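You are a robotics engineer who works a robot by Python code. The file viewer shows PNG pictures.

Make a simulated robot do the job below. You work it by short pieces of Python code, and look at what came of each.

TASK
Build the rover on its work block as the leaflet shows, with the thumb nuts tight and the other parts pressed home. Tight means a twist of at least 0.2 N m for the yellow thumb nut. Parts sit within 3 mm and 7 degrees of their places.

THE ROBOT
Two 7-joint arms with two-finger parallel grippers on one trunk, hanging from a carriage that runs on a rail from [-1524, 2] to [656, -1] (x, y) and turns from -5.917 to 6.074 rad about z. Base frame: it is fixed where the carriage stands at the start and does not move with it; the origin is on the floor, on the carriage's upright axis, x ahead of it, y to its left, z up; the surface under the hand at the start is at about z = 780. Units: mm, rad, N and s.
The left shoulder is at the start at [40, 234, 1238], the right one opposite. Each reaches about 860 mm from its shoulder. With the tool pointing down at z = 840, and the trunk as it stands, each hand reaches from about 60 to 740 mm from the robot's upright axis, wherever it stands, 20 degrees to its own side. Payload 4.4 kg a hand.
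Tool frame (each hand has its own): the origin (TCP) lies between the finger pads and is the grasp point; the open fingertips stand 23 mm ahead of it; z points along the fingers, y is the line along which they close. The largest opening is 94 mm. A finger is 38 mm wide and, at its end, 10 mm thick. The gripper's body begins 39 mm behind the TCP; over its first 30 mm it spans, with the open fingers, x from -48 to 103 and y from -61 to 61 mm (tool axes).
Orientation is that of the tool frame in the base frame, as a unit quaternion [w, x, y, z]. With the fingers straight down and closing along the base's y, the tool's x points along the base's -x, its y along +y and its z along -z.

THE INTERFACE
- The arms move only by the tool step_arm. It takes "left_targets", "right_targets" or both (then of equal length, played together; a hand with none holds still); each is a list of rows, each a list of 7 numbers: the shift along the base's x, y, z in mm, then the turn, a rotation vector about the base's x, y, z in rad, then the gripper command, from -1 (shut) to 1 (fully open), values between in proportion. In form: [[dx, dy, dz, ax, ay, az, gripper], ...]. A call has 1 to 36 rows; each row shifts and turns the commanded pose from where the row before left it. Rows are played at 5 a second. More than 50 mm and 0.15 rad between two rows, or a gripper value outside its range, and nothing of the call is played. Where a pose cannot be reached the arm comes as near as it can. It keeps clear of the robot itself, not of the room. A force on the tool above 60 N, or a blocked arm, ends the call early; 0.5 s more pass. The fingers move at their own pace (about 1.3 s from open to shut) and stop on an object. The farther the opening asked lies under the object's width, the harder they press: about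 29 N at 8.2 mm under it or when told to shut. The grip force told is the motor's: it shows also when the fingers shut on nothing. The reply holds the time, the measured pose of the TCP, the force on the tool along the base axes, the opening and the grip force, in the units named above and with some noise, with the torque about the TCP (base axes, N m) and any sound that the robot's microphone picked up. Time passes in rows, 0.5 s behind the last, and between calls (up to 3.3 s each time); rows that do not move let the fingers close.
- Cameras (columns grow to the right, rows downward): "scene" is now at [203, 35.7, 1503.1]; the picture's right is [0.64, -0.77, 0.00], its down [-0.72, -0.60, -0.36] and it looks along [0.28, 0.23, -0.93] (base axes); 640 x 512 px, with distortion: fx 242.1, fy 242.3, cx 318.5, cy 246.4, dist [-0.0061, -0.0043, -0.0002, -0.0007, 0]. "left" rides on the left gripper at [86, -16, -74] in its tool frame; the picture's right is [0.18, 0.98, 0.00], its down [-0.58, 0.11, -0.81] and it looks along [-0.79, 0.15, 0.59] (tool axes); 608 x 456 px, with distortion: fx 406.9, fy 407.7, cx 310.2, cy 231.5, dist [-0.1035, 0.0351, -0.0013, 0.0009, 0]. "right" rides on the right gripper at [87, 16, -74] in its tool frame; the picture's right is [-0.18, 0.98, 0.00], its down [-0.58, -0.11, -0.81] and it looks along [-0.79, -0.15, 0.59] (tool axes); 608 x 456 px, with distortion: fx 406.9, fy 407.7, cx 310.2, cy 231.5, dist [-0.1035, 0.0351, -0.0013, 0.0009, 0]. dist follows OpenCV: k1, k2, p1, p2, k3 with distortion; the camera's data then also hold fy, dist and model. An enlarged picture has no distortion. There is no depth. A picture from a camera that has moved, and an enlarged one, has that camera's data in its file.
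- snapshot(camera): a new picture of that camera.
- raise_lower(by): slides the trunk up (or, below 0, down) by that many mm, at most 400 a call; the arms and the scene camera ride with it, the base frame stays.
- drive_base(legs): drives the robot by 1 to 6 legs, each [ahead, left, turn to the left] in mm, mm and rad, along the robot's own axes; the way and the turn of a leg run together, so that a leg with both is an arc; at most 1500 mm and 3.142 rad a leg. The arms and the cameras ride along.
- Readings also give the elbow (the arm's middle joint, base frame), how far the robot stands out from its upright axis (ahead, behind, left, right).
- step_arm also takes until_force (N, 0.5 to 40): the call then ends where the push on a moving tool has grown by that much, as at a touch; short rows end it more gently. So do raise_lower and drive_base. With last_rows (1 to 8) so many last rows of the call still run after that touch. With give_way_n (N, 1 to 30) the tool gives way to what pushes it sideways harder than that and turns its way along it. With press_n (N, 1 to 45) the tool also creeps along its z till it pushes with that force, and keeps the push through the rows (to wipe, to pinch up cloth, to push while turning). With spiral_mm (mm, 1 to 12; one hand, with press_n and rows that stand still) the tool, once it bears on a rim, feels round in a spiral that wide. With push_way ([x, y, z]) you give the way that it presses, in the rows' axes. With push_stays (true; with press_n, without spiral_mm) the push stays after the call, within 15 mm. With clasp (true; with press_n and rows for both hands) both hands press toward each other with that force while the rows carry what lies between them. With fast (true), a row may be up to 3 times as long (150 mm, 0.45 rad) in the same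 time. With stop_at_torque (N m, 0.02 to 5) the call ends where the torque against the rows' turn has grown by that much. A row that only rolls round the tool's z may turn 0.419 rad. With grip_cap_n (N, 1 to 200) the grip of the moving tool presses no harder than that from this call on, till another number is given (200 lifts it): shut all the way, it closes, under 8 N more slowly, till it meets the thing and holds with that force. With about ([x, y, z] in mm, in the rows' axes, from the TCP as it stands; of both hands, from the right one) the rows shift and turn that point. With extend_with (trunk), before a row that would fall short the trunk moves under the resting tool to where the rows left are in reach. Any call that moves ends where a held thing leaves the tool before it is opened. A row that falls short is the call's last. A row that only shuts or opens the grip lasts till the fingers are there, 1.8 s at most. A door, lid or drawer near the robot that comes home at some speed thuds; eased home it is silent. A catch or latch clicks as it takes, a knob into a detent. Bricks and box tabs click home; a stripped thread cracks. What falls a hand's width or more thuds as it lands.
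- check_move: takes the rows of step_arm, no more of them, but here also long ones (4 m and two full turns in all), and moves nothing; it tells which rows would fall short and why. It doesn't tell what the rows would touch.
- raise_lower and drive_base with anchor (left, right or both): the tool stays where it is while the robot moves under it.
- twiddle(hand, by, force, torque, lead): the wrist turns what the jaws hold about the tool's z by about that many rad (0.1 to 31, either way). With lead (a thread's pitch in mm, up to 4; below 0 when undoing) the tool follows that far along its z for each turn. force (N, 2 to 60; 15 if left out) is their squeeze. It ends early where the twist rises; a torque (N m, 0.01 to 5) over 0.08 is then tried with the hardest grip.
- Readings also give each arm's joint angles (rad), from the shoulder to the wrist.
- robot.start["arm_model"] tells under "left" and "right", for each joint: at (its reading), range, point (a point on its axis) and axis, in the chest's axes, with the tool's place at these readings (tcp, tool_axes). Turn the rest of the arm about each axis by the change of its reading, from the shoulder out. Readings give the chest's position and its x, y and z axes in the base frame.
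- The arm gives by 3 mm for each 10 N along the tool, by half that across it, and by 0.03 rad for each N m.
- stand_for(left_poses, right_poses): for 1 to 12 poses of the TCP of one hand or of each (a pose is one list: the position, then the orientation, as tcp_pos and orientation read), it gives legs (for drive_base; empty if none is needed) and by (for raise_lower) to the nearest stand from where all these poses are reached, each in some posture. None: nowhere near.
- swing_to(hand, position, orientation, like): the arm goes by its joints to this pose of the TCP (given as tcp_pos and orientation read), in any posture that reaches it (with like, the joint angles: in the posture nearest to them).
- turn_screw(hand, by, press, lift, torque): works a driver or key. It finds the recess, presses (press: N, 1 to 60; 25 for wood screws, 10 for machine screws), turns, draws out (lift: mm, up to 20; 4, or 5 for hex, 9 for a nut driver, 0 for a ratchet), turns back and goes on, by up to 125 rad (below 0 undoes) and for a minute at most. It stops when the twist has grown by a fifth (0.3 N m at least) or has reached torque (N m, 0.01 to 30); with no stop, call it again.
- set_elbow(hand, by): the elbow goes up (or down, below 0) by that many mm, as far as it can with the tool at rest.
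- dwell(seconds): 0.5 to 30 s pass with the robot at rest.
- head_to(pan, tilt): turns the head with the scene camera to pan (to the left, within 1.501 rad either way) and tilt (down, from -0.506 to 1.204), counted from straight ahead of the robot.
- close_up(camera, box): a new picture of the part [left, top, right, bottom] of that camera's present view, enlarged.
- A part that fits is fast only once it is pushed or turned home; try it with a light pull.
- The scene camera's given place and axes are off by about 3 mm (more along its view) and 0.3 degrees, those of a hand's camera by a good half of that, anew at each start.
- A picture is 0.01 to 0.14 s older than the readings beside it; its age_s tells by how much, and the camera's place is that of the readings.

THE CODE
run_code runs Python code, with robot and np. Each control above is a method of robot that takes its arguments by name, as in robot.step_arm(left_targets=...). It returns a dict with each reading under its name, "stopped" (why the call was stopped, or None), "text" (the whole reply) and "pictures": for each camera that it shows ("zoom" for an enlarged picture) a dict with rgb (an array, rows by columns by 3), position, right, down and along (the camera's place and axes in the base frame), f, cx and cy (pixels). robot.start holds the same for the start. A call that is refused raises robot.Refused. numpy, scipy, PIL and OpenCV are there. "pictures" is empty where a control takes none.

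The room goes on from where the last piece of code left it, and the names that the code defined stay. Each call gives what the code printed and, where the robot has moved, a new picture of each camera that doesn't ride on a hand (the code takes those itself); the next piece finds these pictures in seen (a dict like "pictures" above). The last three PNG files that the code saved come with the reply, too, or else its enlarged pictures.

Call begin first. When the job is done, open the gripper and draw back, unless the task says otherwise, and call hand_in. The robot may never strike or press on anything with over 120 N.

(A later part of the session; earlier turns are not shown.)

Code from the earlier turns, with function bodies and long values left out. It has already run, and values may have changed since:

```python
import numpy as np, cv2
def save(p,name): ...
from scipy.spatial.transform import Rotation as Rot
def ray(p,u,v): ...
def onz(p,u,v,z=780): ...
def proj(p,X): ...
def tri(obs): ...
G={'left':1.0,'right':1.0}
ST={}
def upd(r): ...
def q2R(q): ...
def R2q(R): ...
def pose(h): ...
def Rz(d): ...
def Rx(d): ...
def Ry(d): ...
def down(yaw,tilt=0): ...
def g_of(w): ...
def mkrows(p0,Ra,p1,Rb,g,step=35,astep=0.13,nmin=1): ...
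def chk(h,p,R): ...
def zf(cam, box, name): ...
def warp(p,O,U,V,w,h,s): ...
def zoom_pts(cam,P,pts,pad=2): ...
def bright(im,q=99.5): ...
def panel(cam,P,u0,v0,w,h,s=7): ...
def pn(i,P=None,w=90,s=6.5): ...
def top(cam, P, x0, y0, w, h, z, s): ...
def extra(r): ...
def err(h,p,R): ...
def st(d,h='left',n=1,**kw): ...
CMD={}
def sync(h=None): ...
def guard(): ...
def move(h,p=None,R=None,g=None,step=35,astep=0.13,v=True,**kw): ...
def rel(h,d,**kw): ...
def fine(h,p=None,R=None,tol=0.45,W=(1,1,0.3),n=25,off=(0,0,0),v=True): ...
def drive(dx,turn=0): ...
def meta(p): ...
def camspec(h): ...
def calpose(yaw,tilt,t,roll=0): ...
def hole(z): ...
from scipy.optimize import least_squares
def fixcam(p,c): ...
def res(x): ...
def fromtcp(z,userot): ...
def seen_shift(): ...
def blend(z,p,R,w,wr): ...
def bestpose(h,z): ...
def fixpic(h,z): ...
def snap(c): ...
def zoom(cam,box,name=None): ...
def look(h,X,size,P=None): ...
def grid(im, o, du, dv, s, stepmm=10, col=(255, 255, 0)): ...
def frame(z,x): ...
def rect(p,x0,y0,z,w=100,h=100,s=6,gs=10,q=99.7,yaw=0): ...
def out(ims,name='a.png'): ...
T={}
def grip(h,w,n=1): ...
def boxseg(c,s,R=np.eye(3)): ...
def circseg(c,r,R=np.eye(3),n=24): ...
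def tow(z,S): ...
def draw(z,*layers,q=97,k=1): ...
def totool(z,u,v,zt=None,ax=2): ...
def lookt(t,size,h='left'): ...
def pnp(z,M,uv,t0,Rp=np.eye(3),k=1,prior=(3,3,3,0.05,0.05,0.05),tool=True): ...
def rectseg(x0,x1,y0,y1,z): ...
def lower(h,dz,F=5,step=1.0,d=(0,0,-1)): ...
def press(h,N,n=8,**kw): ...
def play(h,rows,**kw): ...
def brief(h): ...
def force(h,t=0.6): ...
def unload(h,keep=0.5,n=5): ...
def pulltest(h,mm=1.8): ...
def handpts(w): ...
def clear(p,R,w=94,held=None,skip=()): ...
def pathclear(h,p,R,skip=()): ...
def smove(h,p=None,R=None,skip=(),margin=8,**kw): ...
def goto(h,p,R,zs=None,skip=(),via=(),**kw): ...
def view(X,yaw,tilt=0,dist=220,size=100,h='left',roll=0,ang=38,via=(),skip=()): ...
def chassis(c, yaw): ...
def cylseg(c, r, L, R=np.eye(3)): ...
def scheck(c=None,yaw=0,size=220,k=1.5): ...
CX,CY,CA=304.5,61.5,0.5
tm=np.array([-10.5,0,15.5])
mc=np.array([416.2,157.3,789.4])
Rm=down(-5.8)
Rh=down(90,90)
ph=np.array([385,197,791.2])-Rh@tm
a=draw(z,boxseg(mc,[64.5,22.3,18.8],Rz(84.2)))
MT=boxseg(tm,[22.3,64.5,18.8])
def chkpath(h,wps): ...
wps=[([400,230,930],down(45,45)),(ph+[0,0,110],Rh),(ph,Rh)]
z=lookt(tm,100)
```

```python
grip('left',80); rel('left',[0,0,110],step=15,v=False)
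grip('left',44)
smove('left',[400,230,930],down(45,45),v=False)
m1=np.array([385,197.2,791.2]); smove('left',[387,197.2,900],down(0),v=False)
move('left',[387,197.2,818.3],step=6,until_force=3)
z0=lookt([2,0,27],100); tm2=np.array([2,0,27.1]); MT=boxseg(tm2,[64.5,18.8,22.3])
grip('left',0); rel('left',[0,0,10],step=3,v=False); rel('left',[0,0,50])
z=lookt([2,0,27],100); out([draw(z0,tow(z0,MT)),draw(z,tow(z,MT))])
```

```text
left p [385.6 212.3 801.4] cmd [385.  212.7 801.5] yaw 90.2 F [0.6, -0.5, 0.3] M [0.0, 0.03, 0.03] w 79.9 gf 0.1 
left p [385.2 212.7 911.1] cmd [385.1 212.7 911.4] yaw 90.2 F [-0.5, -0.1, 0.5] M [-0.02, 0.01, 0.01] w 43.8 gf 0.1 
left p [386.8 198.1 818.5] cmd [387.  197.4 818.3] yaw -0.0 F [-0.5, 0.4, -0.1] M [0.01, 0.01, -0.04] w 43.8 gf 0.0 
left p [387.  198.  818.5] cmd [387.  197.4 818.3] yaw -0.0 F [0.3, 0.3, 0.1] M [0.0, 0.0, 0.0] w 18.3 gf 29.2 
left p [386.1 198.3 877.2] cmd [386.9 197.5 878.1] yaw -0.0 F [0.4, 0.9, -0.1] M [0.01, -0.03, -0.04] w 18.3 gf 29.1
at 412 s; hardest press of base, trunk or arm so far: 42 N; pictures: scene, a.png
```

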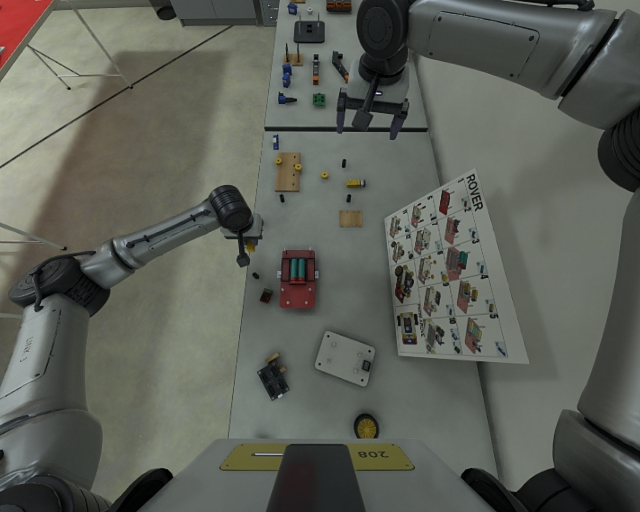

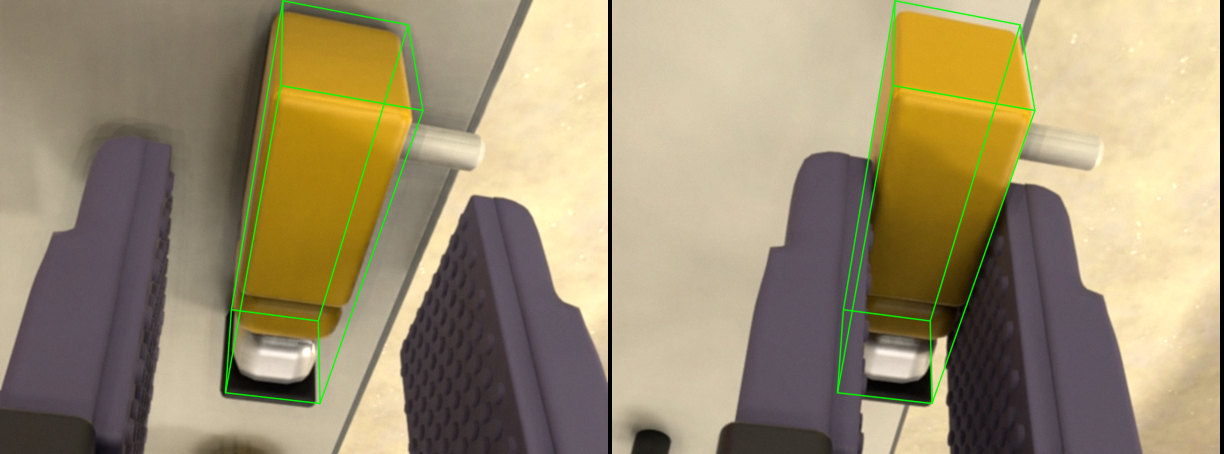

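```python
def ch(x,y,z): return np.array([CX,CY,0])+Rz(CA)@np.array([x,y,0.])+[0,0,z]
CX,CY,CA=304.5,61.7,0.5
tm2=np.array([1.5,0,27.0]); MT=boxseg(tm2,[64.5,18.8,22.3]); HELD=np.array([(x,y,38.5) for x in(-31,0,34) for y in(-10,24)])
Rm=down(-180+CA)
goto('left',ch(4.5,-37.35,900)-Rm@tm2,Rm,via=[down(-90)])
move('left',ch(4.5,-37.35,831.5)-Rm@tm2,Rm,step=6,until_force=3)
z=lookt([0,0,30],120)
out([draw(z,chassis((CX,CY),CA),tow(z,MT),q=85,k=1.8)])
```

```text
left p [309.9  23.6 927.7] cmd [308.1  24.3 927.1] yaw -179.2 F [0.0, -0.1, 0.0] M [-0.01, 0.0, 0.02] w 18.3 gf 28.8 
left p [309.2  23.8 858.7] cmd [308.   24.3 858.5] yaw -179.7 F [0.1, -0.1, -0.6] M [0.02, 0.02, -0.02] w 18.3 gf 29.2
at 423 s; hardest press of base, trunk or arm so far: 42 N; pictures: scene, a.png
```

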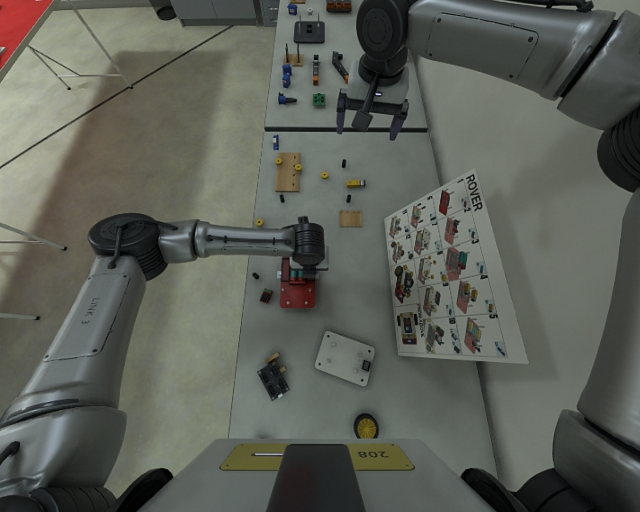

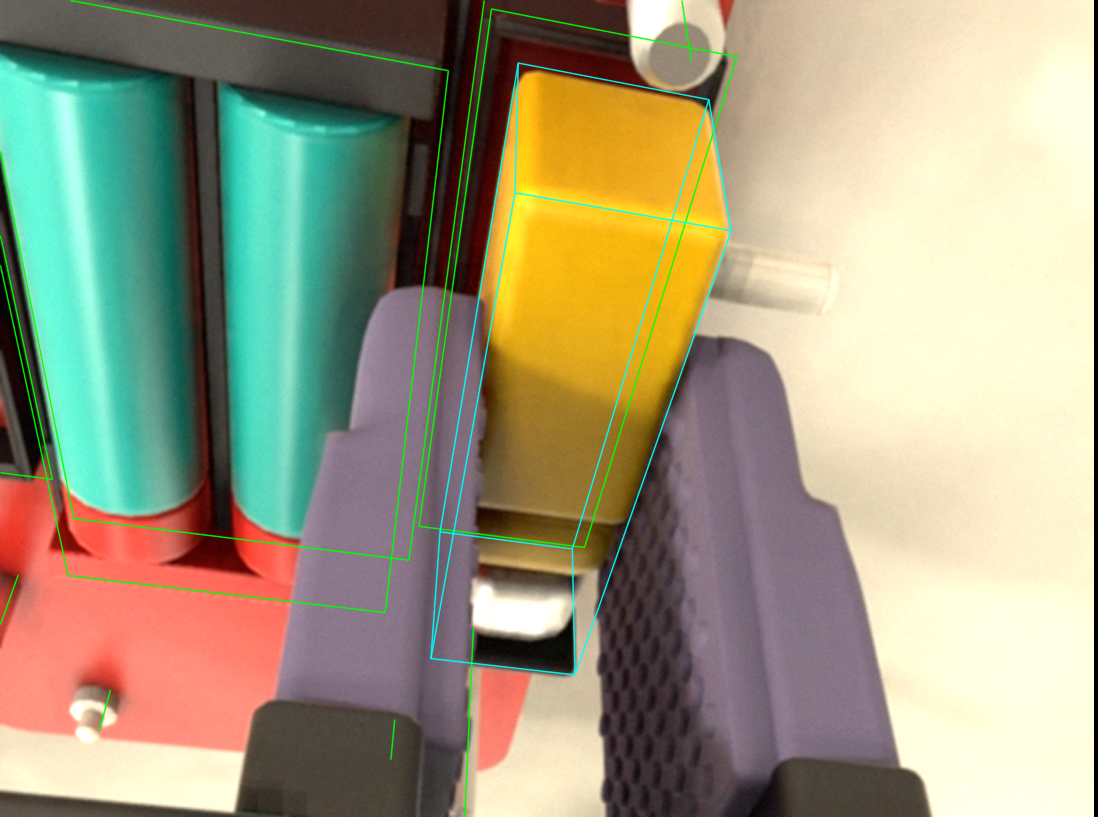

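```python
def fitch(z,picks,k=1.8,setit=True):
    global CX,CY,CA
    L=np.array([p[0] for p in picks],float); uv=(np.array([p[1] for p in picks],float)+0.5)/k-0.5
    def f(x):
        X=(Rz(CA+x[2])@L.T).T+[CX+x[0],CY+x[1],x[3]]
        return np.r_[(proj(z,X)-uv).ravel(),x[0]/5,x[1]/5,x[2]/3,x[3]/0.6]
    s=least_squares(f,np.zeros(4)); print('dx,dy,dyaw,dz',s.x.round(2),'rms %.2f'%s.fun[:-4].std())
    if setit: CX+=s.x[0];CY+=s.x[1];CA+=s.x[2]
    return s.x
fitch(z,[((-92,26,817),(88,733)),((56,-37,855.5),(679,57)),((39.9,-25.2,816),(484,10)),((38.5,-21.75,826.4),(440,72))])
Rm=down(-180+CA); move('left',ch(4.5,-37.35,830)-Rm@tm2,Rm)
lower('left',12,5,step=0.7)
```

```text
dx,dy,dyaw,dz [ 0.24  0.98 -0.2   0.52] rms 1.31
left p [309.8  24.4 857. ] cmd [308.2  25.2 857. ] yaw -179.7 F [0.5, -0.4, -0.7] M [0.0, 0.01, -0.03] w 18.3 gf 29.0 
  >> stopped in row 16 (left hand): the force on the tool changed by as much as was asked; the commanded pose now lies on the row's line, as far along as the tool got
left p [307.3  24.8 847. ] cmd [308.2  25.2 847. ] yaw -179.5 F [-0.4, 0.3, 1.0] M [0.02, 0.09, 0.01] w 18.3 gf 29.2
at 427 s; hardest press of base, trunk or arm so far: 42 N; pictures: scene
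```

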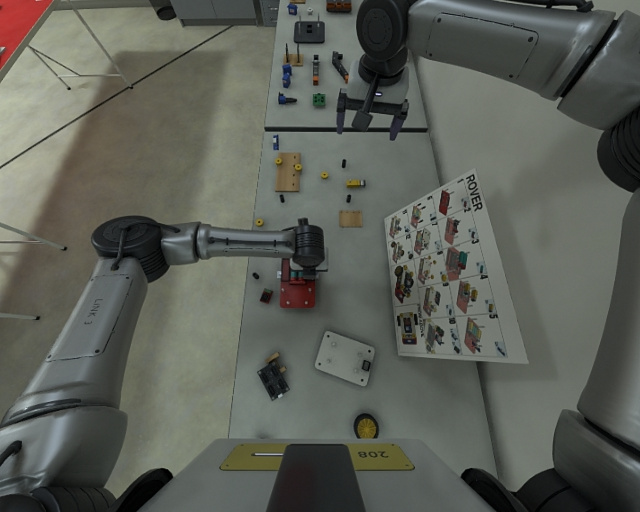

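```python
z=lookt([0,0,30],120); a=draw(z,[],tow(z,MT),q=85)
rel('left',[0,0,0.7],v=False); grip('left',23); HELD=None
rel('left',[0,0,22],step=6,v=False)
z=lookt([0,0,45],120); out([a,draw(z,[],boxseg(ch(4.5,-37.35,819.15),[64.5,18.8,22.3],Rz(CA)),q=85)])
```

```text
left p [309.7  25.5 848. ] cmd [308.3  25.2 847.7] yaw -179.7 F [-0.1, 2.1, 1.4] M [0.0, 0.03, -0.03] w 23.7 gf 0.8
at 430 s; hardest press of base, trunk or arm so far: 42 N; pictures: scene, a.png
```

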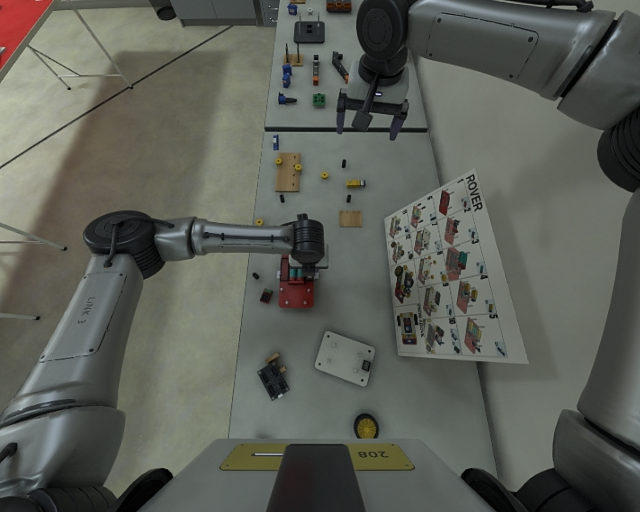

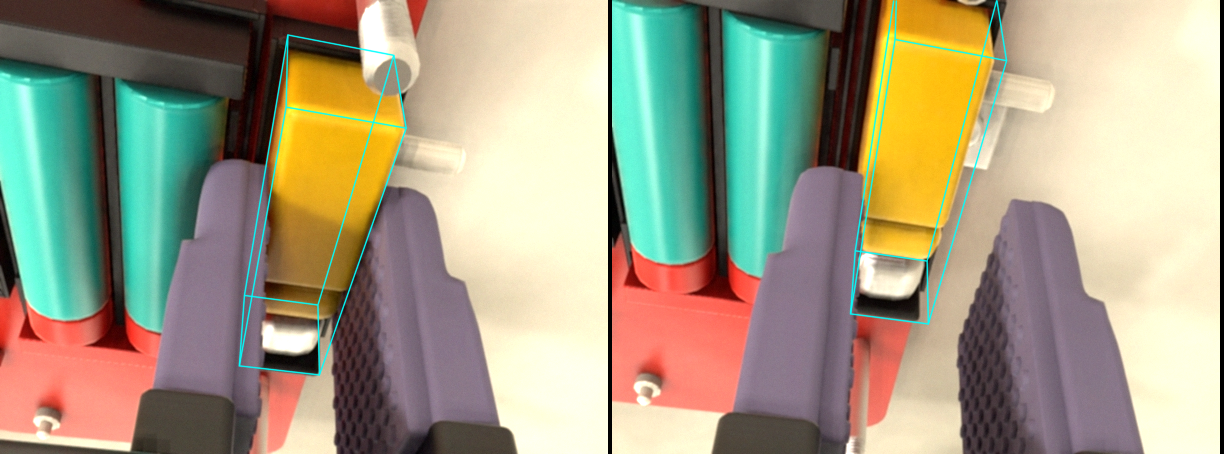

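```python
CY+=2.0
grip('left',0)
move('left',ch(6,-36,860),down(-180+CA))
lower('left',16,18,step=0.7)
rel('left',[0,0,30],step=10)
```

```text
left p [309.9  25.2 870.2] cmd [308.6  25.2 869.8] yaw -179.7 F [0.7, 0.0, 0.1] M [-0.01, 0.0, 0.02] w 0.3 gf 21.8 
left p [312.1  28.3 861. ] cmd [311.1  28.7 860.2] yaw -179.7 F [-0.7, 0.2, -0.4] M [-0.01, 0.0, 0.0] w 0.3 gf 21.5 
  >> stopped in row 21 (left hand): the force on the tool changed by as much as was asked; the commanded pose now lies on the row's line, as far along as the tool got
left p [311.9  28.2 854.8] cmd [311.1  28.7 854.8] yaw -179.7 F [-0.1, 0.0, 0.3] M [-0.03, -0.02, 0.01] w 0.3 gf 21.9 
left p [311.5  28.1 884.6] cmd [311.2  28.5 884.7] yaw -179.7 F [0.4, -0.1, 0.7] M [0.01, 0.03, 0.0] w 0.3 gf 22.3
at 437 s; hardest press of base, trunk or arm so far: 42 N; pictures: scene
```

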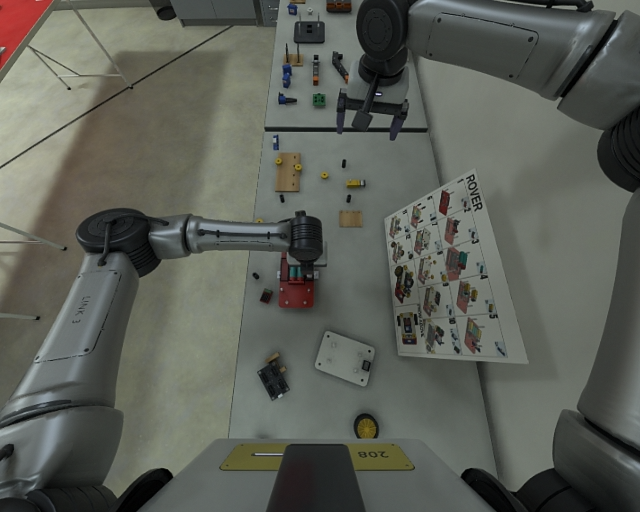

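```python
rel('left',[0,0,50],g=1.0,v=False)
X=ch(4.5,-42,818)
Va=view(X,-180,-20,230,110,ang=45)
Vb=view(X,40,-15,230,110,ang=45,via=[down(-90),down(-20)])
MW=boxseg(ch(4.5,-37.35,819.15),[64.5,18.8,22.3],Rz(CA))
out([draw(Va,chassis((CX,CY),CA),MW,q=85)[::-1,::-1],draw(Vb,chassis((CX,CY),CA),MW,q=85)[::-1,::-1]])
```

```text
at 450 s; hardest press of base, trunk or arm so far: 42 N; pictures: scene, a.png
```

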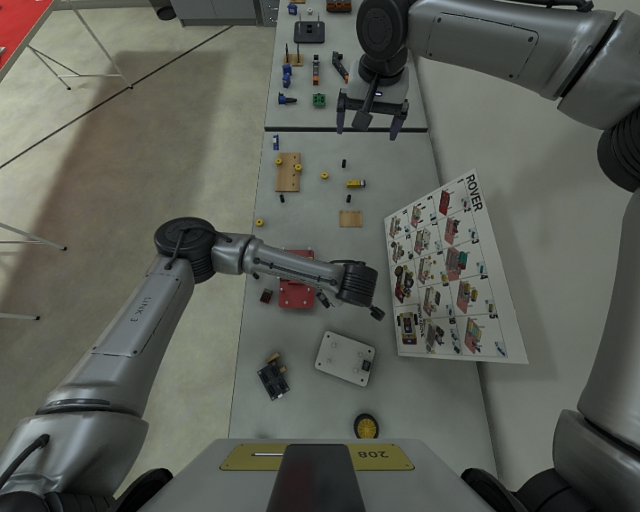

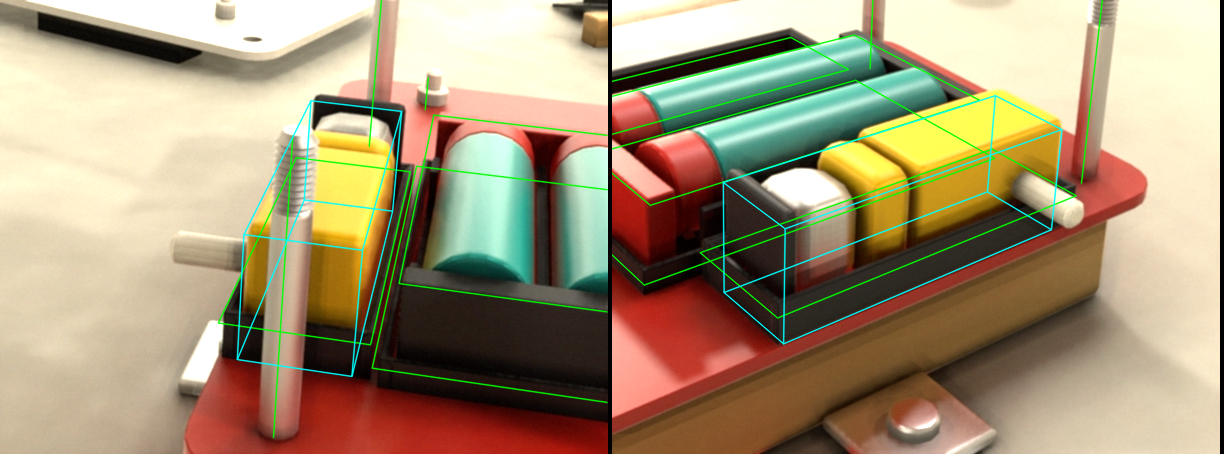

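```python
CY+=1.0
move('left',[*CMD['left']['p'][:2],935],v=False)
goto('left',ch(4.5,-30,935),down(CA),g=-1,v=False)
move('left',ch(4.5,-30,858),step=15)
for i in range(4):
    play('left',[[0,0,-0.7,0,0,0,-1]]*6); brief('left')
    if ST['left_wrist_force'][2]>30: break
rel('left',[0,0,40],step=5)
```

```text
left p [310.4  36.2 856.7] cmd [309.5  35.8 857.8] yaw 0.2 F [0.3, 1.0, -0.6] M [0.01, -0.03, 0.0] w 0.0 gf 17.2 
left p [309.2  36.5 854.8] cmd [309.5  35.8 853.6] yaw 0.2 F [-1.3, 0.3, 3.2] M [0.01, -0.07, 0.01] w 0.0 gf 16.8 
left p [309.3  36.5 854.7] cmd [309.5  35.8 849.4] yaw 0.1 F [-3.6, 1.7, 14.0] M [0.01, -0.03, 0.04] w 0.0 gf 17.0 
left p [309.4  36.5 854.7] cmd [309.5  35.8 845.2] yaw 0.1 F [-5.5, 2.6, 23.2] M [0.01, -0.01, 0.07] w 0.0 gf 16.6 
left p [309.6  36.4 854.6] cmd [309.5  35.8 841. ] yaw 0.1 F [-8.6, 3.8, 32.6] M [-0.04, 0.11, 0.07] w 0.0 gf 17.3 
left p [308.8  35.2 881.1] cmd [309.4  35.7 881. ] yaw 0.1 F [0.9, -0.3, 0.2] M [-0.03, 0.0, 0.03] w 0.0 gf 16.7
at 462 s; hardest press of base, trunk or arm so far: 42 N; pictures: scene
```

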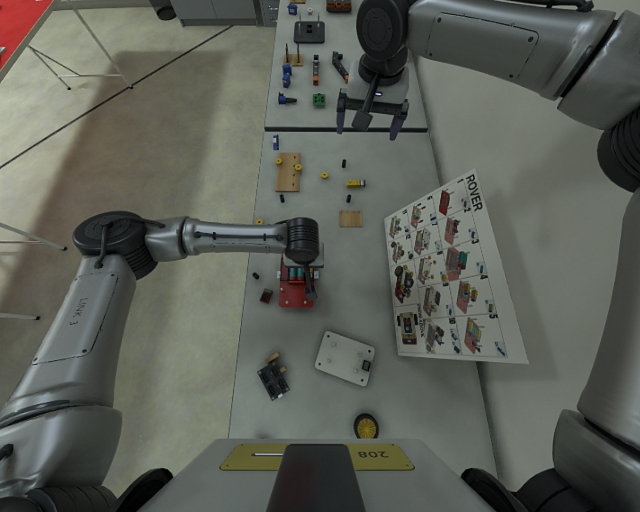

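```python
def elbow_worst(p,R):
    C=np.array(ST['chest position']); A=np.array(ST['chest axes']).T
    S=C+A@np.array([40,-234.4,0]); W=np.array(p)-162*R[:,2]; d=W-S; L=np.linalg.norm(d); u=d/L
    a=(375.7**2-327**2+L*L)/(2*L); r=np.sqrt(max(0,375.7**2-a*a))
    return (S+a*u)[1]-r*np.sqrt(1-u[1]**2),L
def rmove(p=None,R=None,lim=-372,skip=(),margin=8,**kw):
    c=CMD['right']; p=c['p'] if p is None else np.array(p,float); R=c['R'] if R is None else R
    rv=Rot.from_matrix(R@c['R'].T).as_rotvec()
    w=[elbow_worst(c['p']+s*(p-c['p']),Rot.from_rotvec(s*rv).as_matrix()@c['R']) for s in np.linspace(0,1,12)]
    wm=min(x[0] for x in w[1:])
    if wm<lim and wm<w[0][0]: raise RuntimeError('elbow could reach %s'%np.round(w))
    return smove('right',p,R,skip=skip,margin=margin,**kw)
print(elbow_worst(*pose('right')),ST['right_elbow'])
Rpk=down(0,-50); ppk=np.array([ST['chest position'][0]+790,-110,1290])
print(elbow_worst(ppk,Rpk)); chk('right',ppk,Rpk)
```

```text
(np.float64(-343.1171021993074), np.float64(590.7022983933516)) [283.9, -328.7, 1361.5]
(np.float64(-292.6733458063787), np.float64(654.2236233002293))
every row is in reach
at 462 s; hardest press of base, trunk or arm so far: 42 N; pictures: scene
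```

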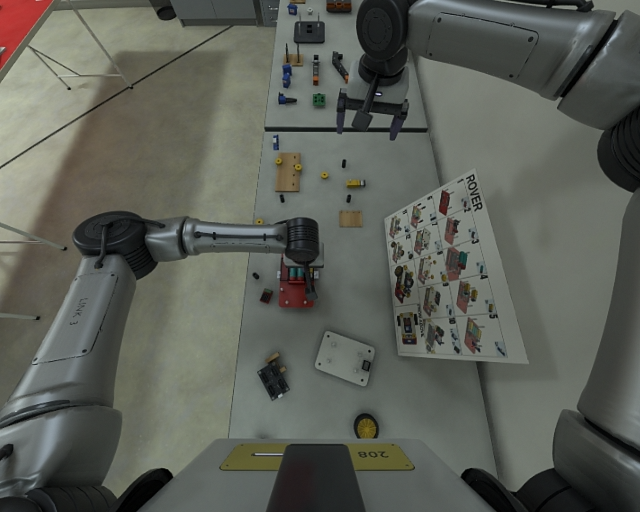

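```python
rmove(ppk,Rpk); print(ST['stands out'])
move('left',[330,40,960],down(-60),g=1.0,v=False)
drive(270)
M2=np.array([631,-127,790.])
Ma=view(M2,-180,10,220,100,via=[down(-120)]); Mb=view(M2,-90,5,220,100)
out([draw(Ma),draw(Mb)],'a.png'); brief('left')
```

```text
right p [ 687.3 -108.1 1289.2] cmd [ 687.3 -108.8 1289.6] yaw 0.1 F [0.1, -0.1, 0.2] M [-0.03, 0.02, 0.01] w 93.9 gf 0.1 elb [288.5, -283.2, 1377.9]
[820.0, 94.0, 415.0, 367.0]
robot [167.4, -1.2, 1244.9] [169.8, 1.2, 0.008] [821.0, 94.0, 422.0, 366.0] None
left p [622.7 -90.8 893.7] cmd [622.3 -89.6 893.6] yaw -90.1 F [-0.3, -0.4, -0.1] M [-0.04, 0.02, -0.01] w 93.7 gf 0.1
at 478 s; hardest press of base, trunk or arm so far: 42 N; pictures: scene, a.png
```

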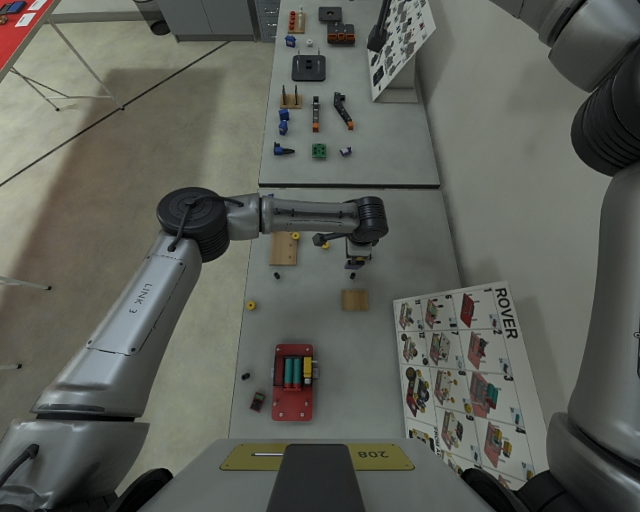

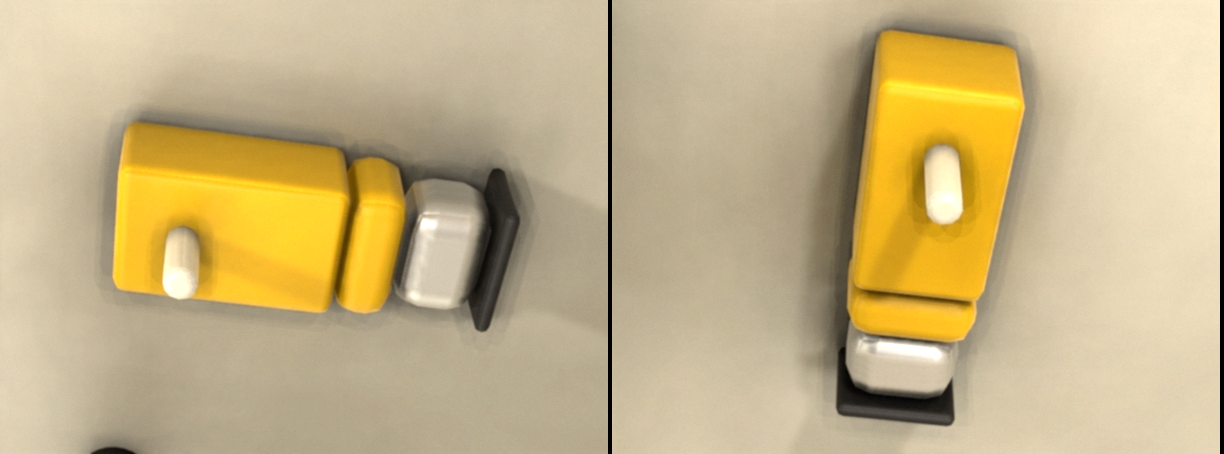

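```python
pts={'t++':[(Ma,117,166),(Mb,413,106)],'t-+':[(Ma,113,289),(Mb,262,82)],'e+':[(Ma,520,215),(Mb,343,426)],'e-':[(Ma,488,332),(Mb,224,415)]}
for k,o in pts.items(): T[k]=tri(o)[0]; print(k,*tri(o))
d=(T['t++']+T['t-+']-T['e+']-T['e-'])/2; ga=np.degrees(np.arctan2(d[1],d[0])); mc=(T['t++']+T['t-+']+T['e+']+T['e-'])/4; print(np.linalg.norm(d),ga,mc); mc[2]=789.4
Rm=down(ga-270); grip('left',82)
smove('left',mc-Rm@tm+[0,0,85],Rm)
move('left',mc-Rm@tm,step=6,until_force=3)
z=lookt(tm,100); MT=boxseg(tm,[22.3,64.5,18.8]); a=draw(z,tow(z,MT))
grip('left',0); rel('left',[0,0,12],step=4,v=False); rel('left',[0,0,120])
z=lookt(tm,100); out([a,draw(z,tow(z,MT))])
```

```text
t++ [641.943 -95.755 800.854] [0.91, 0.91]
t-+ [619.514 -96.852 799.136] [0.85, 0.85]
e+ [ 644.526 -159.735  799.906] [0.41, 0.41]
e- [ 622.377 -161.08   799.513] [0.41, 0.41]
64.16203462558839 92.43204696312816 [ 632.09  -128.355  799.852]
left p [622.7 -90.7 893.7] cmd [622.3 -89.6 893.6] yaw -89.9 F [-0.6, -0.6, 0.2] M [0.02, 0.0, 0.01] w 81.7 gf 0.0 
left p [ 641.6 -127.5  891.7] cmd [ 642.4 -127.8  890.2] yaw -177.6 F [-0.2, -0.1, -0.1] M [-0.01, 0.01, 0.0] w 81.7 gf 0.1 
left p [ 641.3 -128.3  804.8] cmd [ 642.4 -128.   804.9] yaw -177.5 F [-0.4, 0.1, -0.1] M [0.0, 0.01, 0.02] w 81.7 gf 0.0 
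left p [ 641.5 -128.3  805.1] cmd [ 642.2 -128.   804.9] yaw -177.5 F [-0.9, -0.8, 0.2] M [0.02, -0.02, 0.0] w 63.9 gf 28.9 
left p [ 643.1 -128.1  936.8] cmd [ 642.3 -128.   937. ] yaw -177.5 F [0.1, 0.0, -0.1] M [0.02, 0.0, -0.03] w 63.9 gf 29.0
at 489 s; hardest press of base, trunk or arm so far: 42 N; pictures: scene, a.png
```

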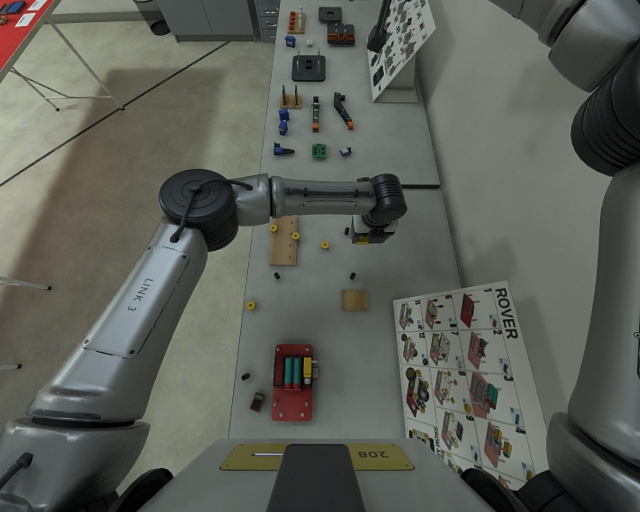

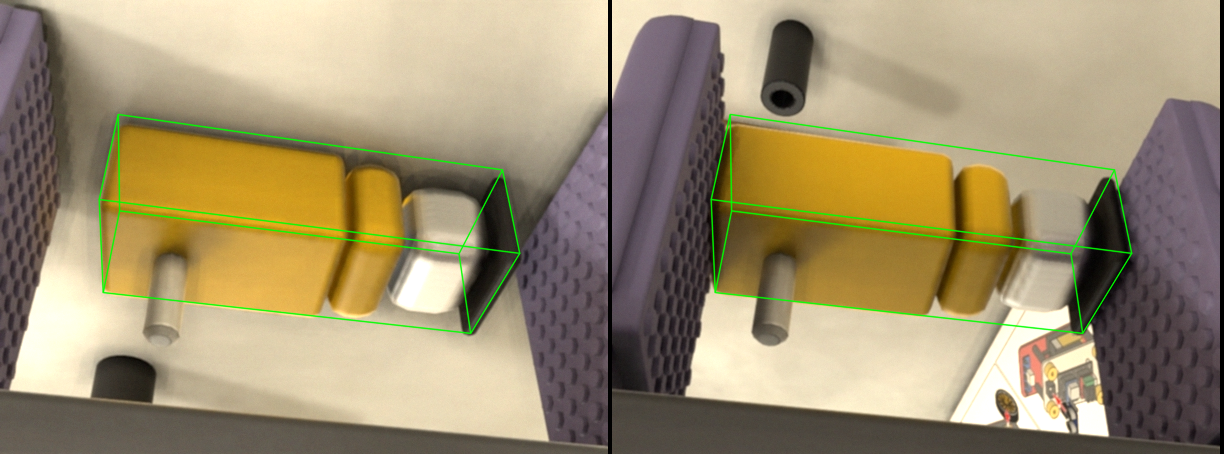

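```python
smove('left',[660,80,945],down(-90),v=False)
drive(-270)
smove('left',[400,160,935],down(-6),v=False)
assert chkpath('left',wps)
smove('left',*wps[0],v=False); smove('left',*wps[1],v=False)
move('left',ph+[0,0,12],step=15,v=False)
r=lower('left',16,3); assert r['stopped']
grip('left',80); rel('left',[0,0,110],step=15,v=False)
grip('left',44)
smove('left',[400,230,930],down(45,45),v=False); smove('left',[390,200,920],down(-30),v=False); smove('left',[385,200,910],down(-110),v=False)
smove('left',[383,196.8,900],down(-180),v=False)
move('left',[383,196.8,818.6],step=6,until_force=3)
z0=lookt([2,0,27],100); MT=boxseg(tm2,[64.5,18.8,22.3])
grip('left',0); rel('left',[0,0,10],step=3,v=False); rel('left',[0,0,50])
z=lookt([2,0,27],100); out([draw(z0,tow(z0,MT)),draw(z,tow(z,MT))])
```

```text
robot [-103.0, 0.1, 1241.9] [-102.2, -0.9, 0.003] [821.0, 94.0, 444.0, 365.0] None
every row is in reach
  >> stopped in row 15 (left hand): the force on the tool changed by as much as was asked; the commanded pose now lies on the row's line, as far along as the tool got
left p [385.  212.2 801.7] cmd [384.9 212.3 801.7] yaw 89.8 F [-1.4, -1.2, 0.6] M [-0.01, 0.0, 0.01] w 63.9 gf 29.0 
left p [384.9 212.2 801.6] cmd [384.9 212.3 801.7] yaw 89.9 F [-0.2, 0.6, 0.8] M [0.0, 0.02, 0.0] w 79.8 gf 0.0 
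left p [385.2 211.3 912.9] cmd [385.1 211.9 912.3] yaw 90.2 F [-0.5, -0.1, 0.5] M [-0.01, 0.01, -0.04] w 43.8 gf 0.1 
left p [383.8 195.8 818.7] cmd [383.1 196.7 818.6] yaw 179.8 F [0.0, -0.3, -0.1] M [0.0, -0.03, -0.04] w 43.8 gf 0.1 
left p [383.8 196.2 818.8] cmd [383.2 196.6 818.6] yaw 179.8 F [-0.1, 0.4, -0.6] M [0.02, 0.04, -0.04] w 18.3 gf 29.1 
left p [384.3 197.1 880.6] cmd [383.5 196.7 879. ] yaw 179.8 F [-0.4, -0.5, -1.2] M [-0.03, 0.04, 0.0] w 18.3 gf 28.9
at 527 s; hardest press of base, trunk or arm so far: 42 N; pictures: scene, a.png
```

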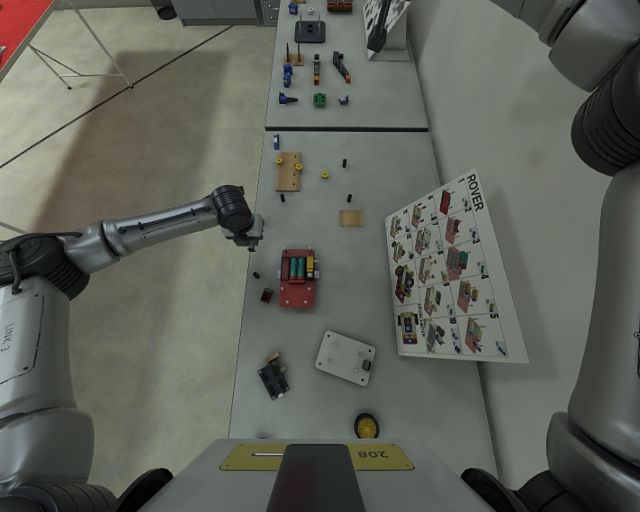

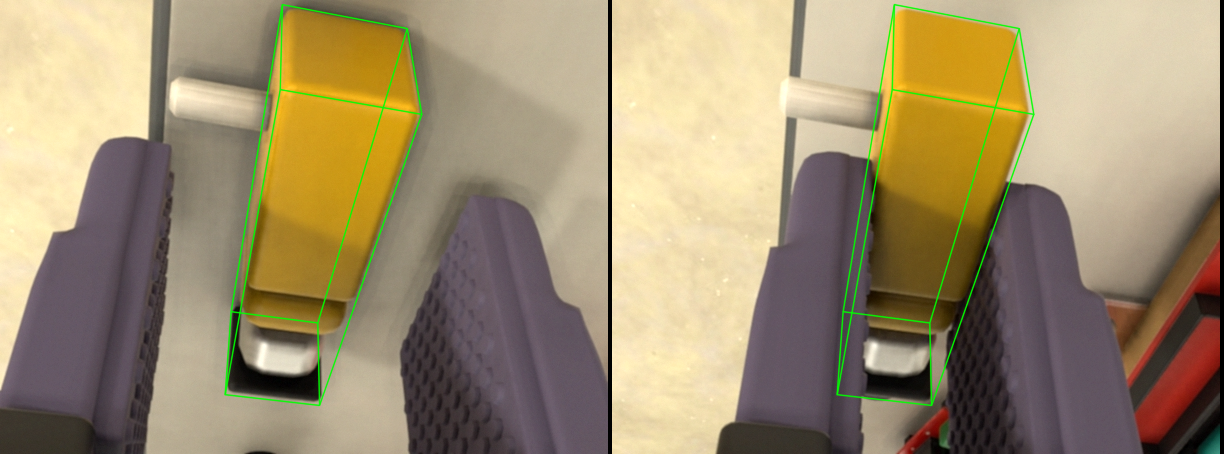

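```python
def chassis(c,yaw):
    R=Rz(yaw); o=np.array([c[0],c[1],0.])
    S=rectseg(-41.6,41.6,-24.5,24.5,813.8)+rectseg(-30.9,39.9,25.2,49.5,816.8)+rectseg(-30.9,39.9,-25.2,-49.5,816.8)+rectseg(-38.5,38.5,-21.75,21.75,827)
    for x in(-62,56):
        for y in(-37,37): S+=[(np.array([x,y,809.]),np.array([x,y,856.]))]
    for y in(-26,26): S+=[(np.array([-92,y,809.]),np.array([-92,y,817.6]))]
    return [(o+R@a,o+R@b) for a,b in S]
tm2=np.array([2.0,0,27.2]); MT=boxseg(tm2,[64.5,18.8,22.3]); HELD=np.array([(x,y,38.5) for x in(-31,0,34) for y in(10,-24)])
Rm=down(-180+CA)
goto('left',ch(4.5,37.35,905)-Rm@tm2,Rm)
move('left',ch(4.5,37.35,832)-Rm@tm2,Rm,step=6,until_force=3)
z=lookt([0,0,30],120)
out([draw(z,chassis((CX,CY),CA),tow(z,MT),q=85,k=1.8)]); print(CX,CY,CA)
```

```text
left p [306.9 103.5 933.5] cmd [307.  103.1 932.4] yaw -179.7 F [0.3, 0.2, -0.5] M [-0.01, 0.01, -0.02] w 18.3 gf 29.2 
left p [307.1 102.5 860.3] cmd [307.1 103.  859.3] yaw -179.7 F [-0.8, 0.1, 0.0] M [-0.01, 0.0, 0.02] w 18.3 gf 28.9 
304.740526861991 65.68435163408897 0.2991385306087174
at 533 s; hardest press of base, trunk or arm so far: 42 N; pictures: scene, a.png
```

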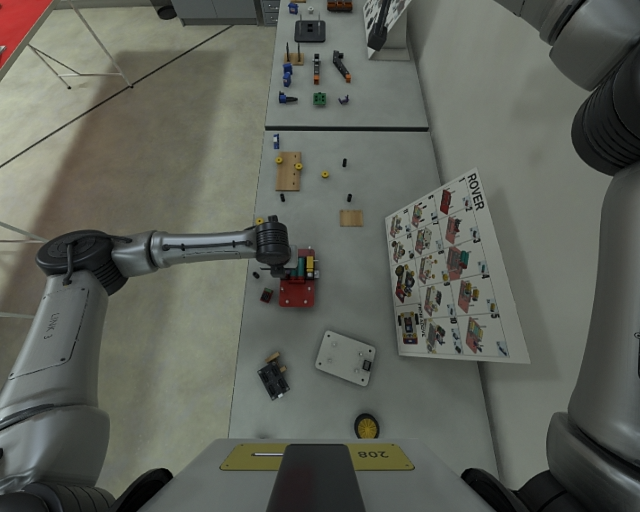

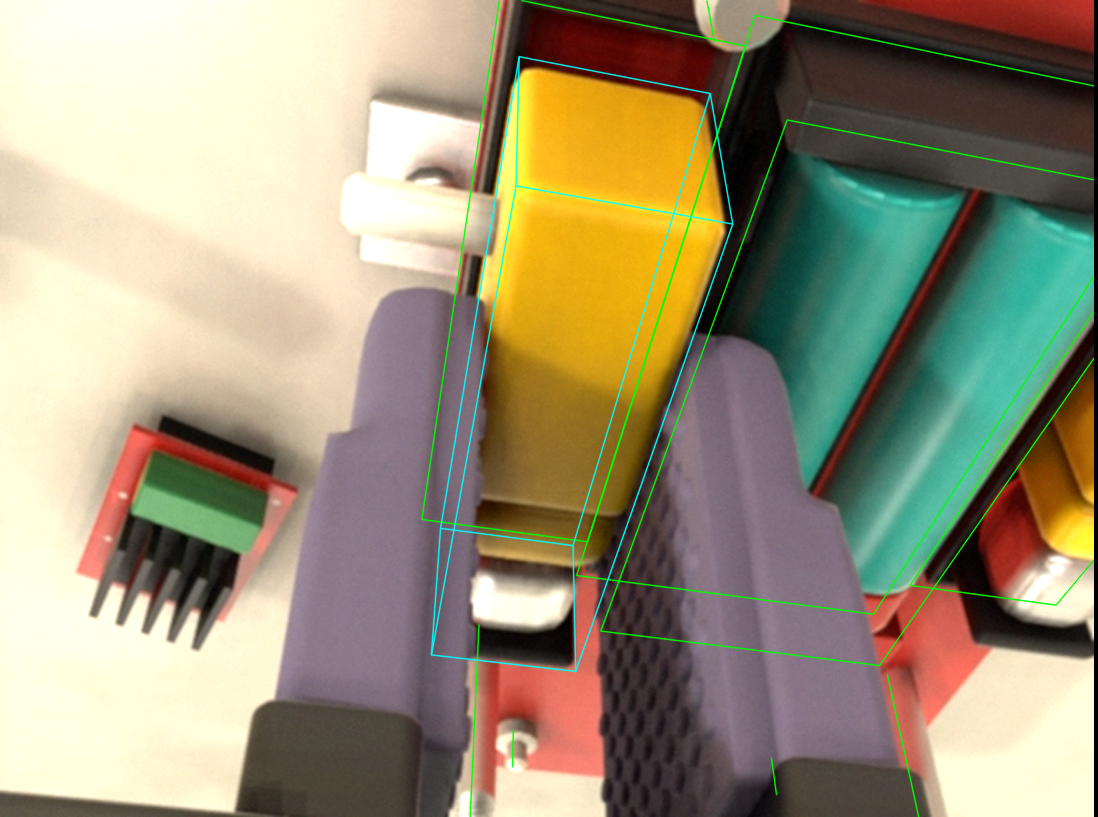

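```python
fitch(z,[((-92,26,817.6),(517,765)),((56,37,856),(742,12)),((38.5,21.75,827),(801,98)),((33.7,21.75,827),(789,150)),((-62,-37,809),(897,674))])
Rm=down(-180+CA); move('left',ch(4.5,37.35,831)-Rm@tm2,Rm)
lower('left',12,5,step=0.7)
z=lookt([0,0,30],120); out([draw(z,chassis((CX,CY),CA),tow(z,MT),q=85)])
```

```text
dx,dy,dyaw,dz [ 2.39 -0.71 -0.14  0.92] rms 1.20
left p [310.8 102.  858.4] cmd [309.7 102.3 858.2] yaw -179.7 F [0.3, 0.8, -0.3] M [0.01, -0.01, 0.0] w 18.3 gf 29.1 
  >> stopped in row 18 (left hand): the force on the tool changed by as much as was asked; the commanded pose now lies on the row's line, as far along as the tool got
left p [309.5 101.4 847.6] cmd [309.7 102.3 847.6] yaw -179.7 F [-0.6, -0.4, 0.5] M [-0.05, 0.0, -0.03] w 18.3 gf 29.1
at 537 s; hardest press of base, trunk or arm so far: 42 N; pictures: scene, a.png
```

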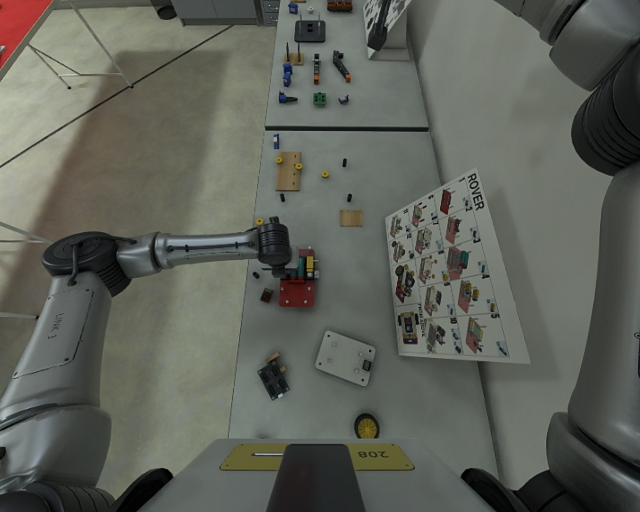

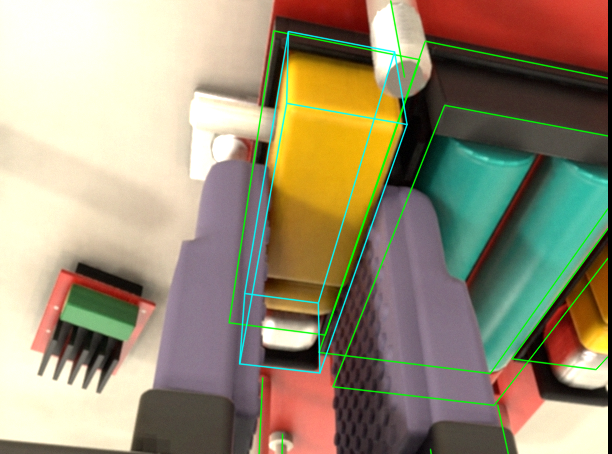

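```python
rel('left',[0,0,2.5],v=False); grip('left',22); HELD=None
rel('left',[0,0,22],step=6,v=False)
grip('left',0)
move('left',ch(4.5,31,859),down(-180+CA),v=False)
for i in range(3):
    play('left',[[0,0,-0.7,0,0,0,-1]]*6); brief('left')
rel('left',[0,0,40],step=5)
move('left',[450,140,950],down(-120),g=1.0,v=False)
z,im=scheck(yaw=CA,k=1.2); out([im])
```

```text
left p [310.2 101.8 850.4] cmd [309.8 102.2 850.2] yaw -179.7 F [0.2, -0.4, 0.4] M [-0.01, 0.01, -0.01] w 22.4 gf 0.1 
left p [309.5 102.4 872.8] cmd [309.8 102.3 872.3] yaw -179.5 F [0.4, 0.8, -0.8] M [0.01, -0.02, 0.01] w 0.0 gf 21.3 
left p [310.6  95.3 855.6] cmd [311.2  95.8 855. ] yaw -179.5 F [-1.8, -0.3, 0.3] M [-0.02, -0.01, 0.02] w 0.0 gf 21.0 
left p [311.   96.5 855. ] cmd [311.2  95.8 850.8] yaw -179.5 F [-2.0, 0.6, 6.0] M [0.02, 0.1, 0.02] w 0.0 gf 21.3 
left p [311.3  96.4 854.9] cmd [311.2  95.8 846.6] yaw -180.0 F [-3.9, 1.5, 18.3] M [0.04, 0.11, -0.02] w 0.0 gf 21.7 
left p [312.5  96.9 887.7] cmd [311.4  95.9 886.8] yaw -179.9 F [-0.6, -1.4, 0.9] M [0.01, -0.02, 0.02] w 0.0 gf 21.0
at 550 s; hardest press of base, trunk or arm so far: 42 N; pictures: scene, a.png
```

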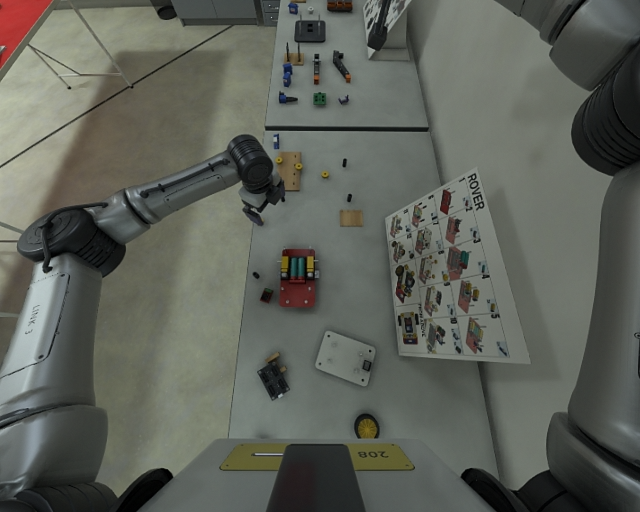

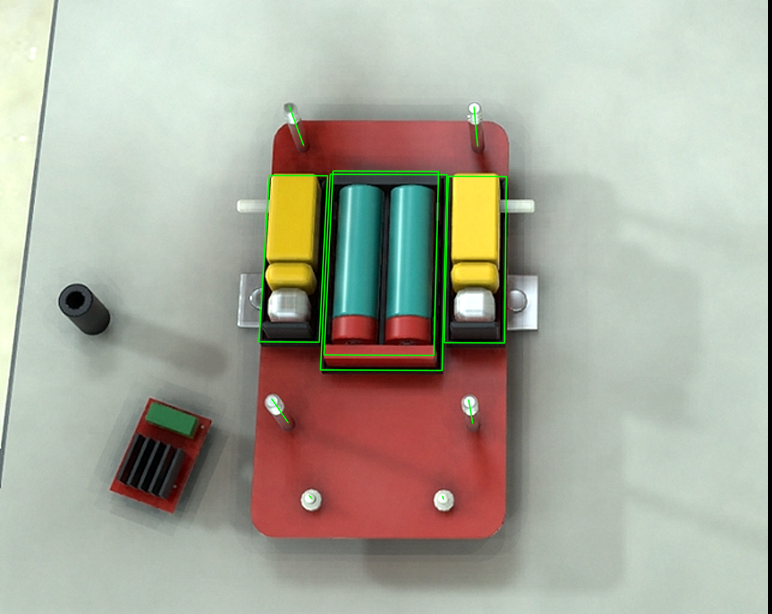

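```python
drive(380)
LS=np.array([824,170,783.])
La=view(LS,-90,8,200,95); Lb=view(LS,-180,5,200,95)
out([draw(La,q=99),draw(Lb,q=99)],'a.png'); brief('left')
```

```text
robot [276.7, -0.7, 1240.5] [277.4, 0.1, 0.004] [821.0, 94.0, 472.0, 365.0] None
left p [851.7 175.4 870. ] cmd [851.3 176.1 869.9] yaw -179.8 F [-0.7, -0.5, -0.3] M [0.03, 0.02, -0.04] w 93.7 gf 0.1
at 557 s; hardest press of base, trunk or arm so far: 42 N; pictures: scene, a.png
```

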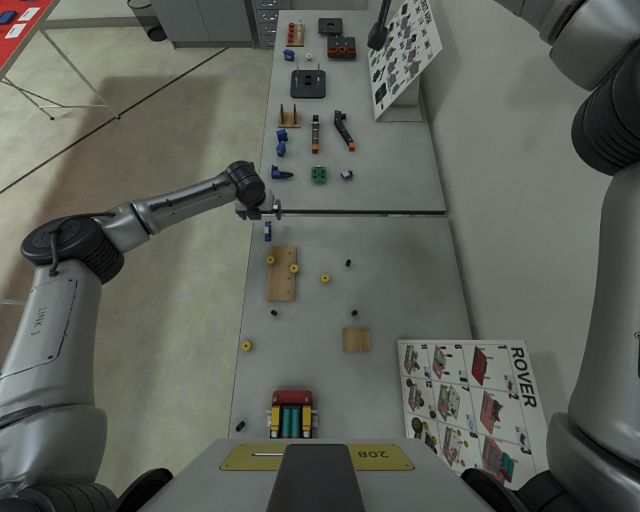

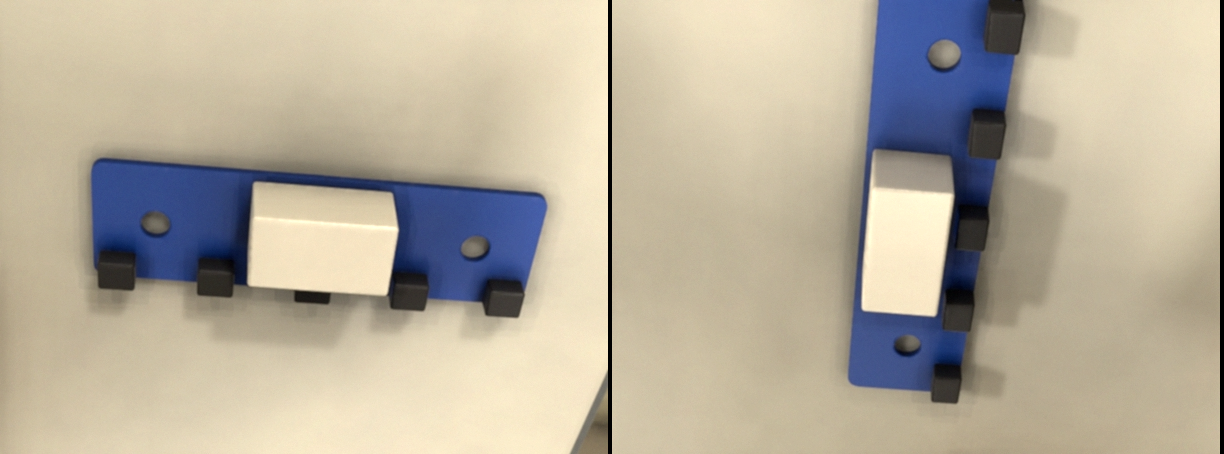

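```python
pts={'h-':[(La,155,223),(Lb,295,345)],'h+':[(La,475,247),(Lb,332,55)],'w-+':[(La,250,221),(Lb,249,309)],'w++':[(La,398,231),(Lb,256,187)],'w--':[(La,248,286),(Lb,326,314)],'w+-':[(La,389,293),(Lb,342,192)],'p-+':[(La,92,161),(Lb,235,385)],'blk':[(La,116,275),(Lb,333,392)]}
for k,o in pts.items(): T[k]=tri(o)[0]; print(k,*tri(o))
d=T['h+']-T['h-']; la=np.degrees(np.arctan2(d[1],d[0])); hm=(T['h+']+T['h-'])/2; wc=(T['w-+']+T['w++']+T['w--']+T['w+-'])/4
print(np.linalg.norm(d),la,hm,Rz(-la)@(wc-hm),[Rz(-la)@(T[k]-hm) for k in('w-+','w+-','p-+','blk')])
```

```text
h- [800.19  167.005 781.667] [0.12, 0.12]
h+ [852.582 171.217 781.513] [0.11, 0.11]
w-+ [814.527 176.95  793.187] [0.64, 0.64]
w++ [836.778 179.357 793.931] [0.59, 0.59]
w-- [815.738 164.877 792.702] [0.15, 0.15]
w+- [837.969 167.141 792.813] [0.04, 0.04]
p-+ [789.647 176.227 782.095] [0.11, 0.11]
blk [794.8   159.244 786.428] [0.02, 0.02]
52.56152328194194 4.595755813082235 [826.386 169.111 781.59 ] [ 0.105  2.971 11.568] [array([-11.193,   8.764,  11.597]), array([11.388, -2.892, 11.222]), array([-36.05 ,  10.037,   0.505]), array([-32.275,  -7.305,   4.838])]
at 557 s; hardest press of base, trunk or arm so far: 42 N; pictures: none, as the robot has not moved
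```

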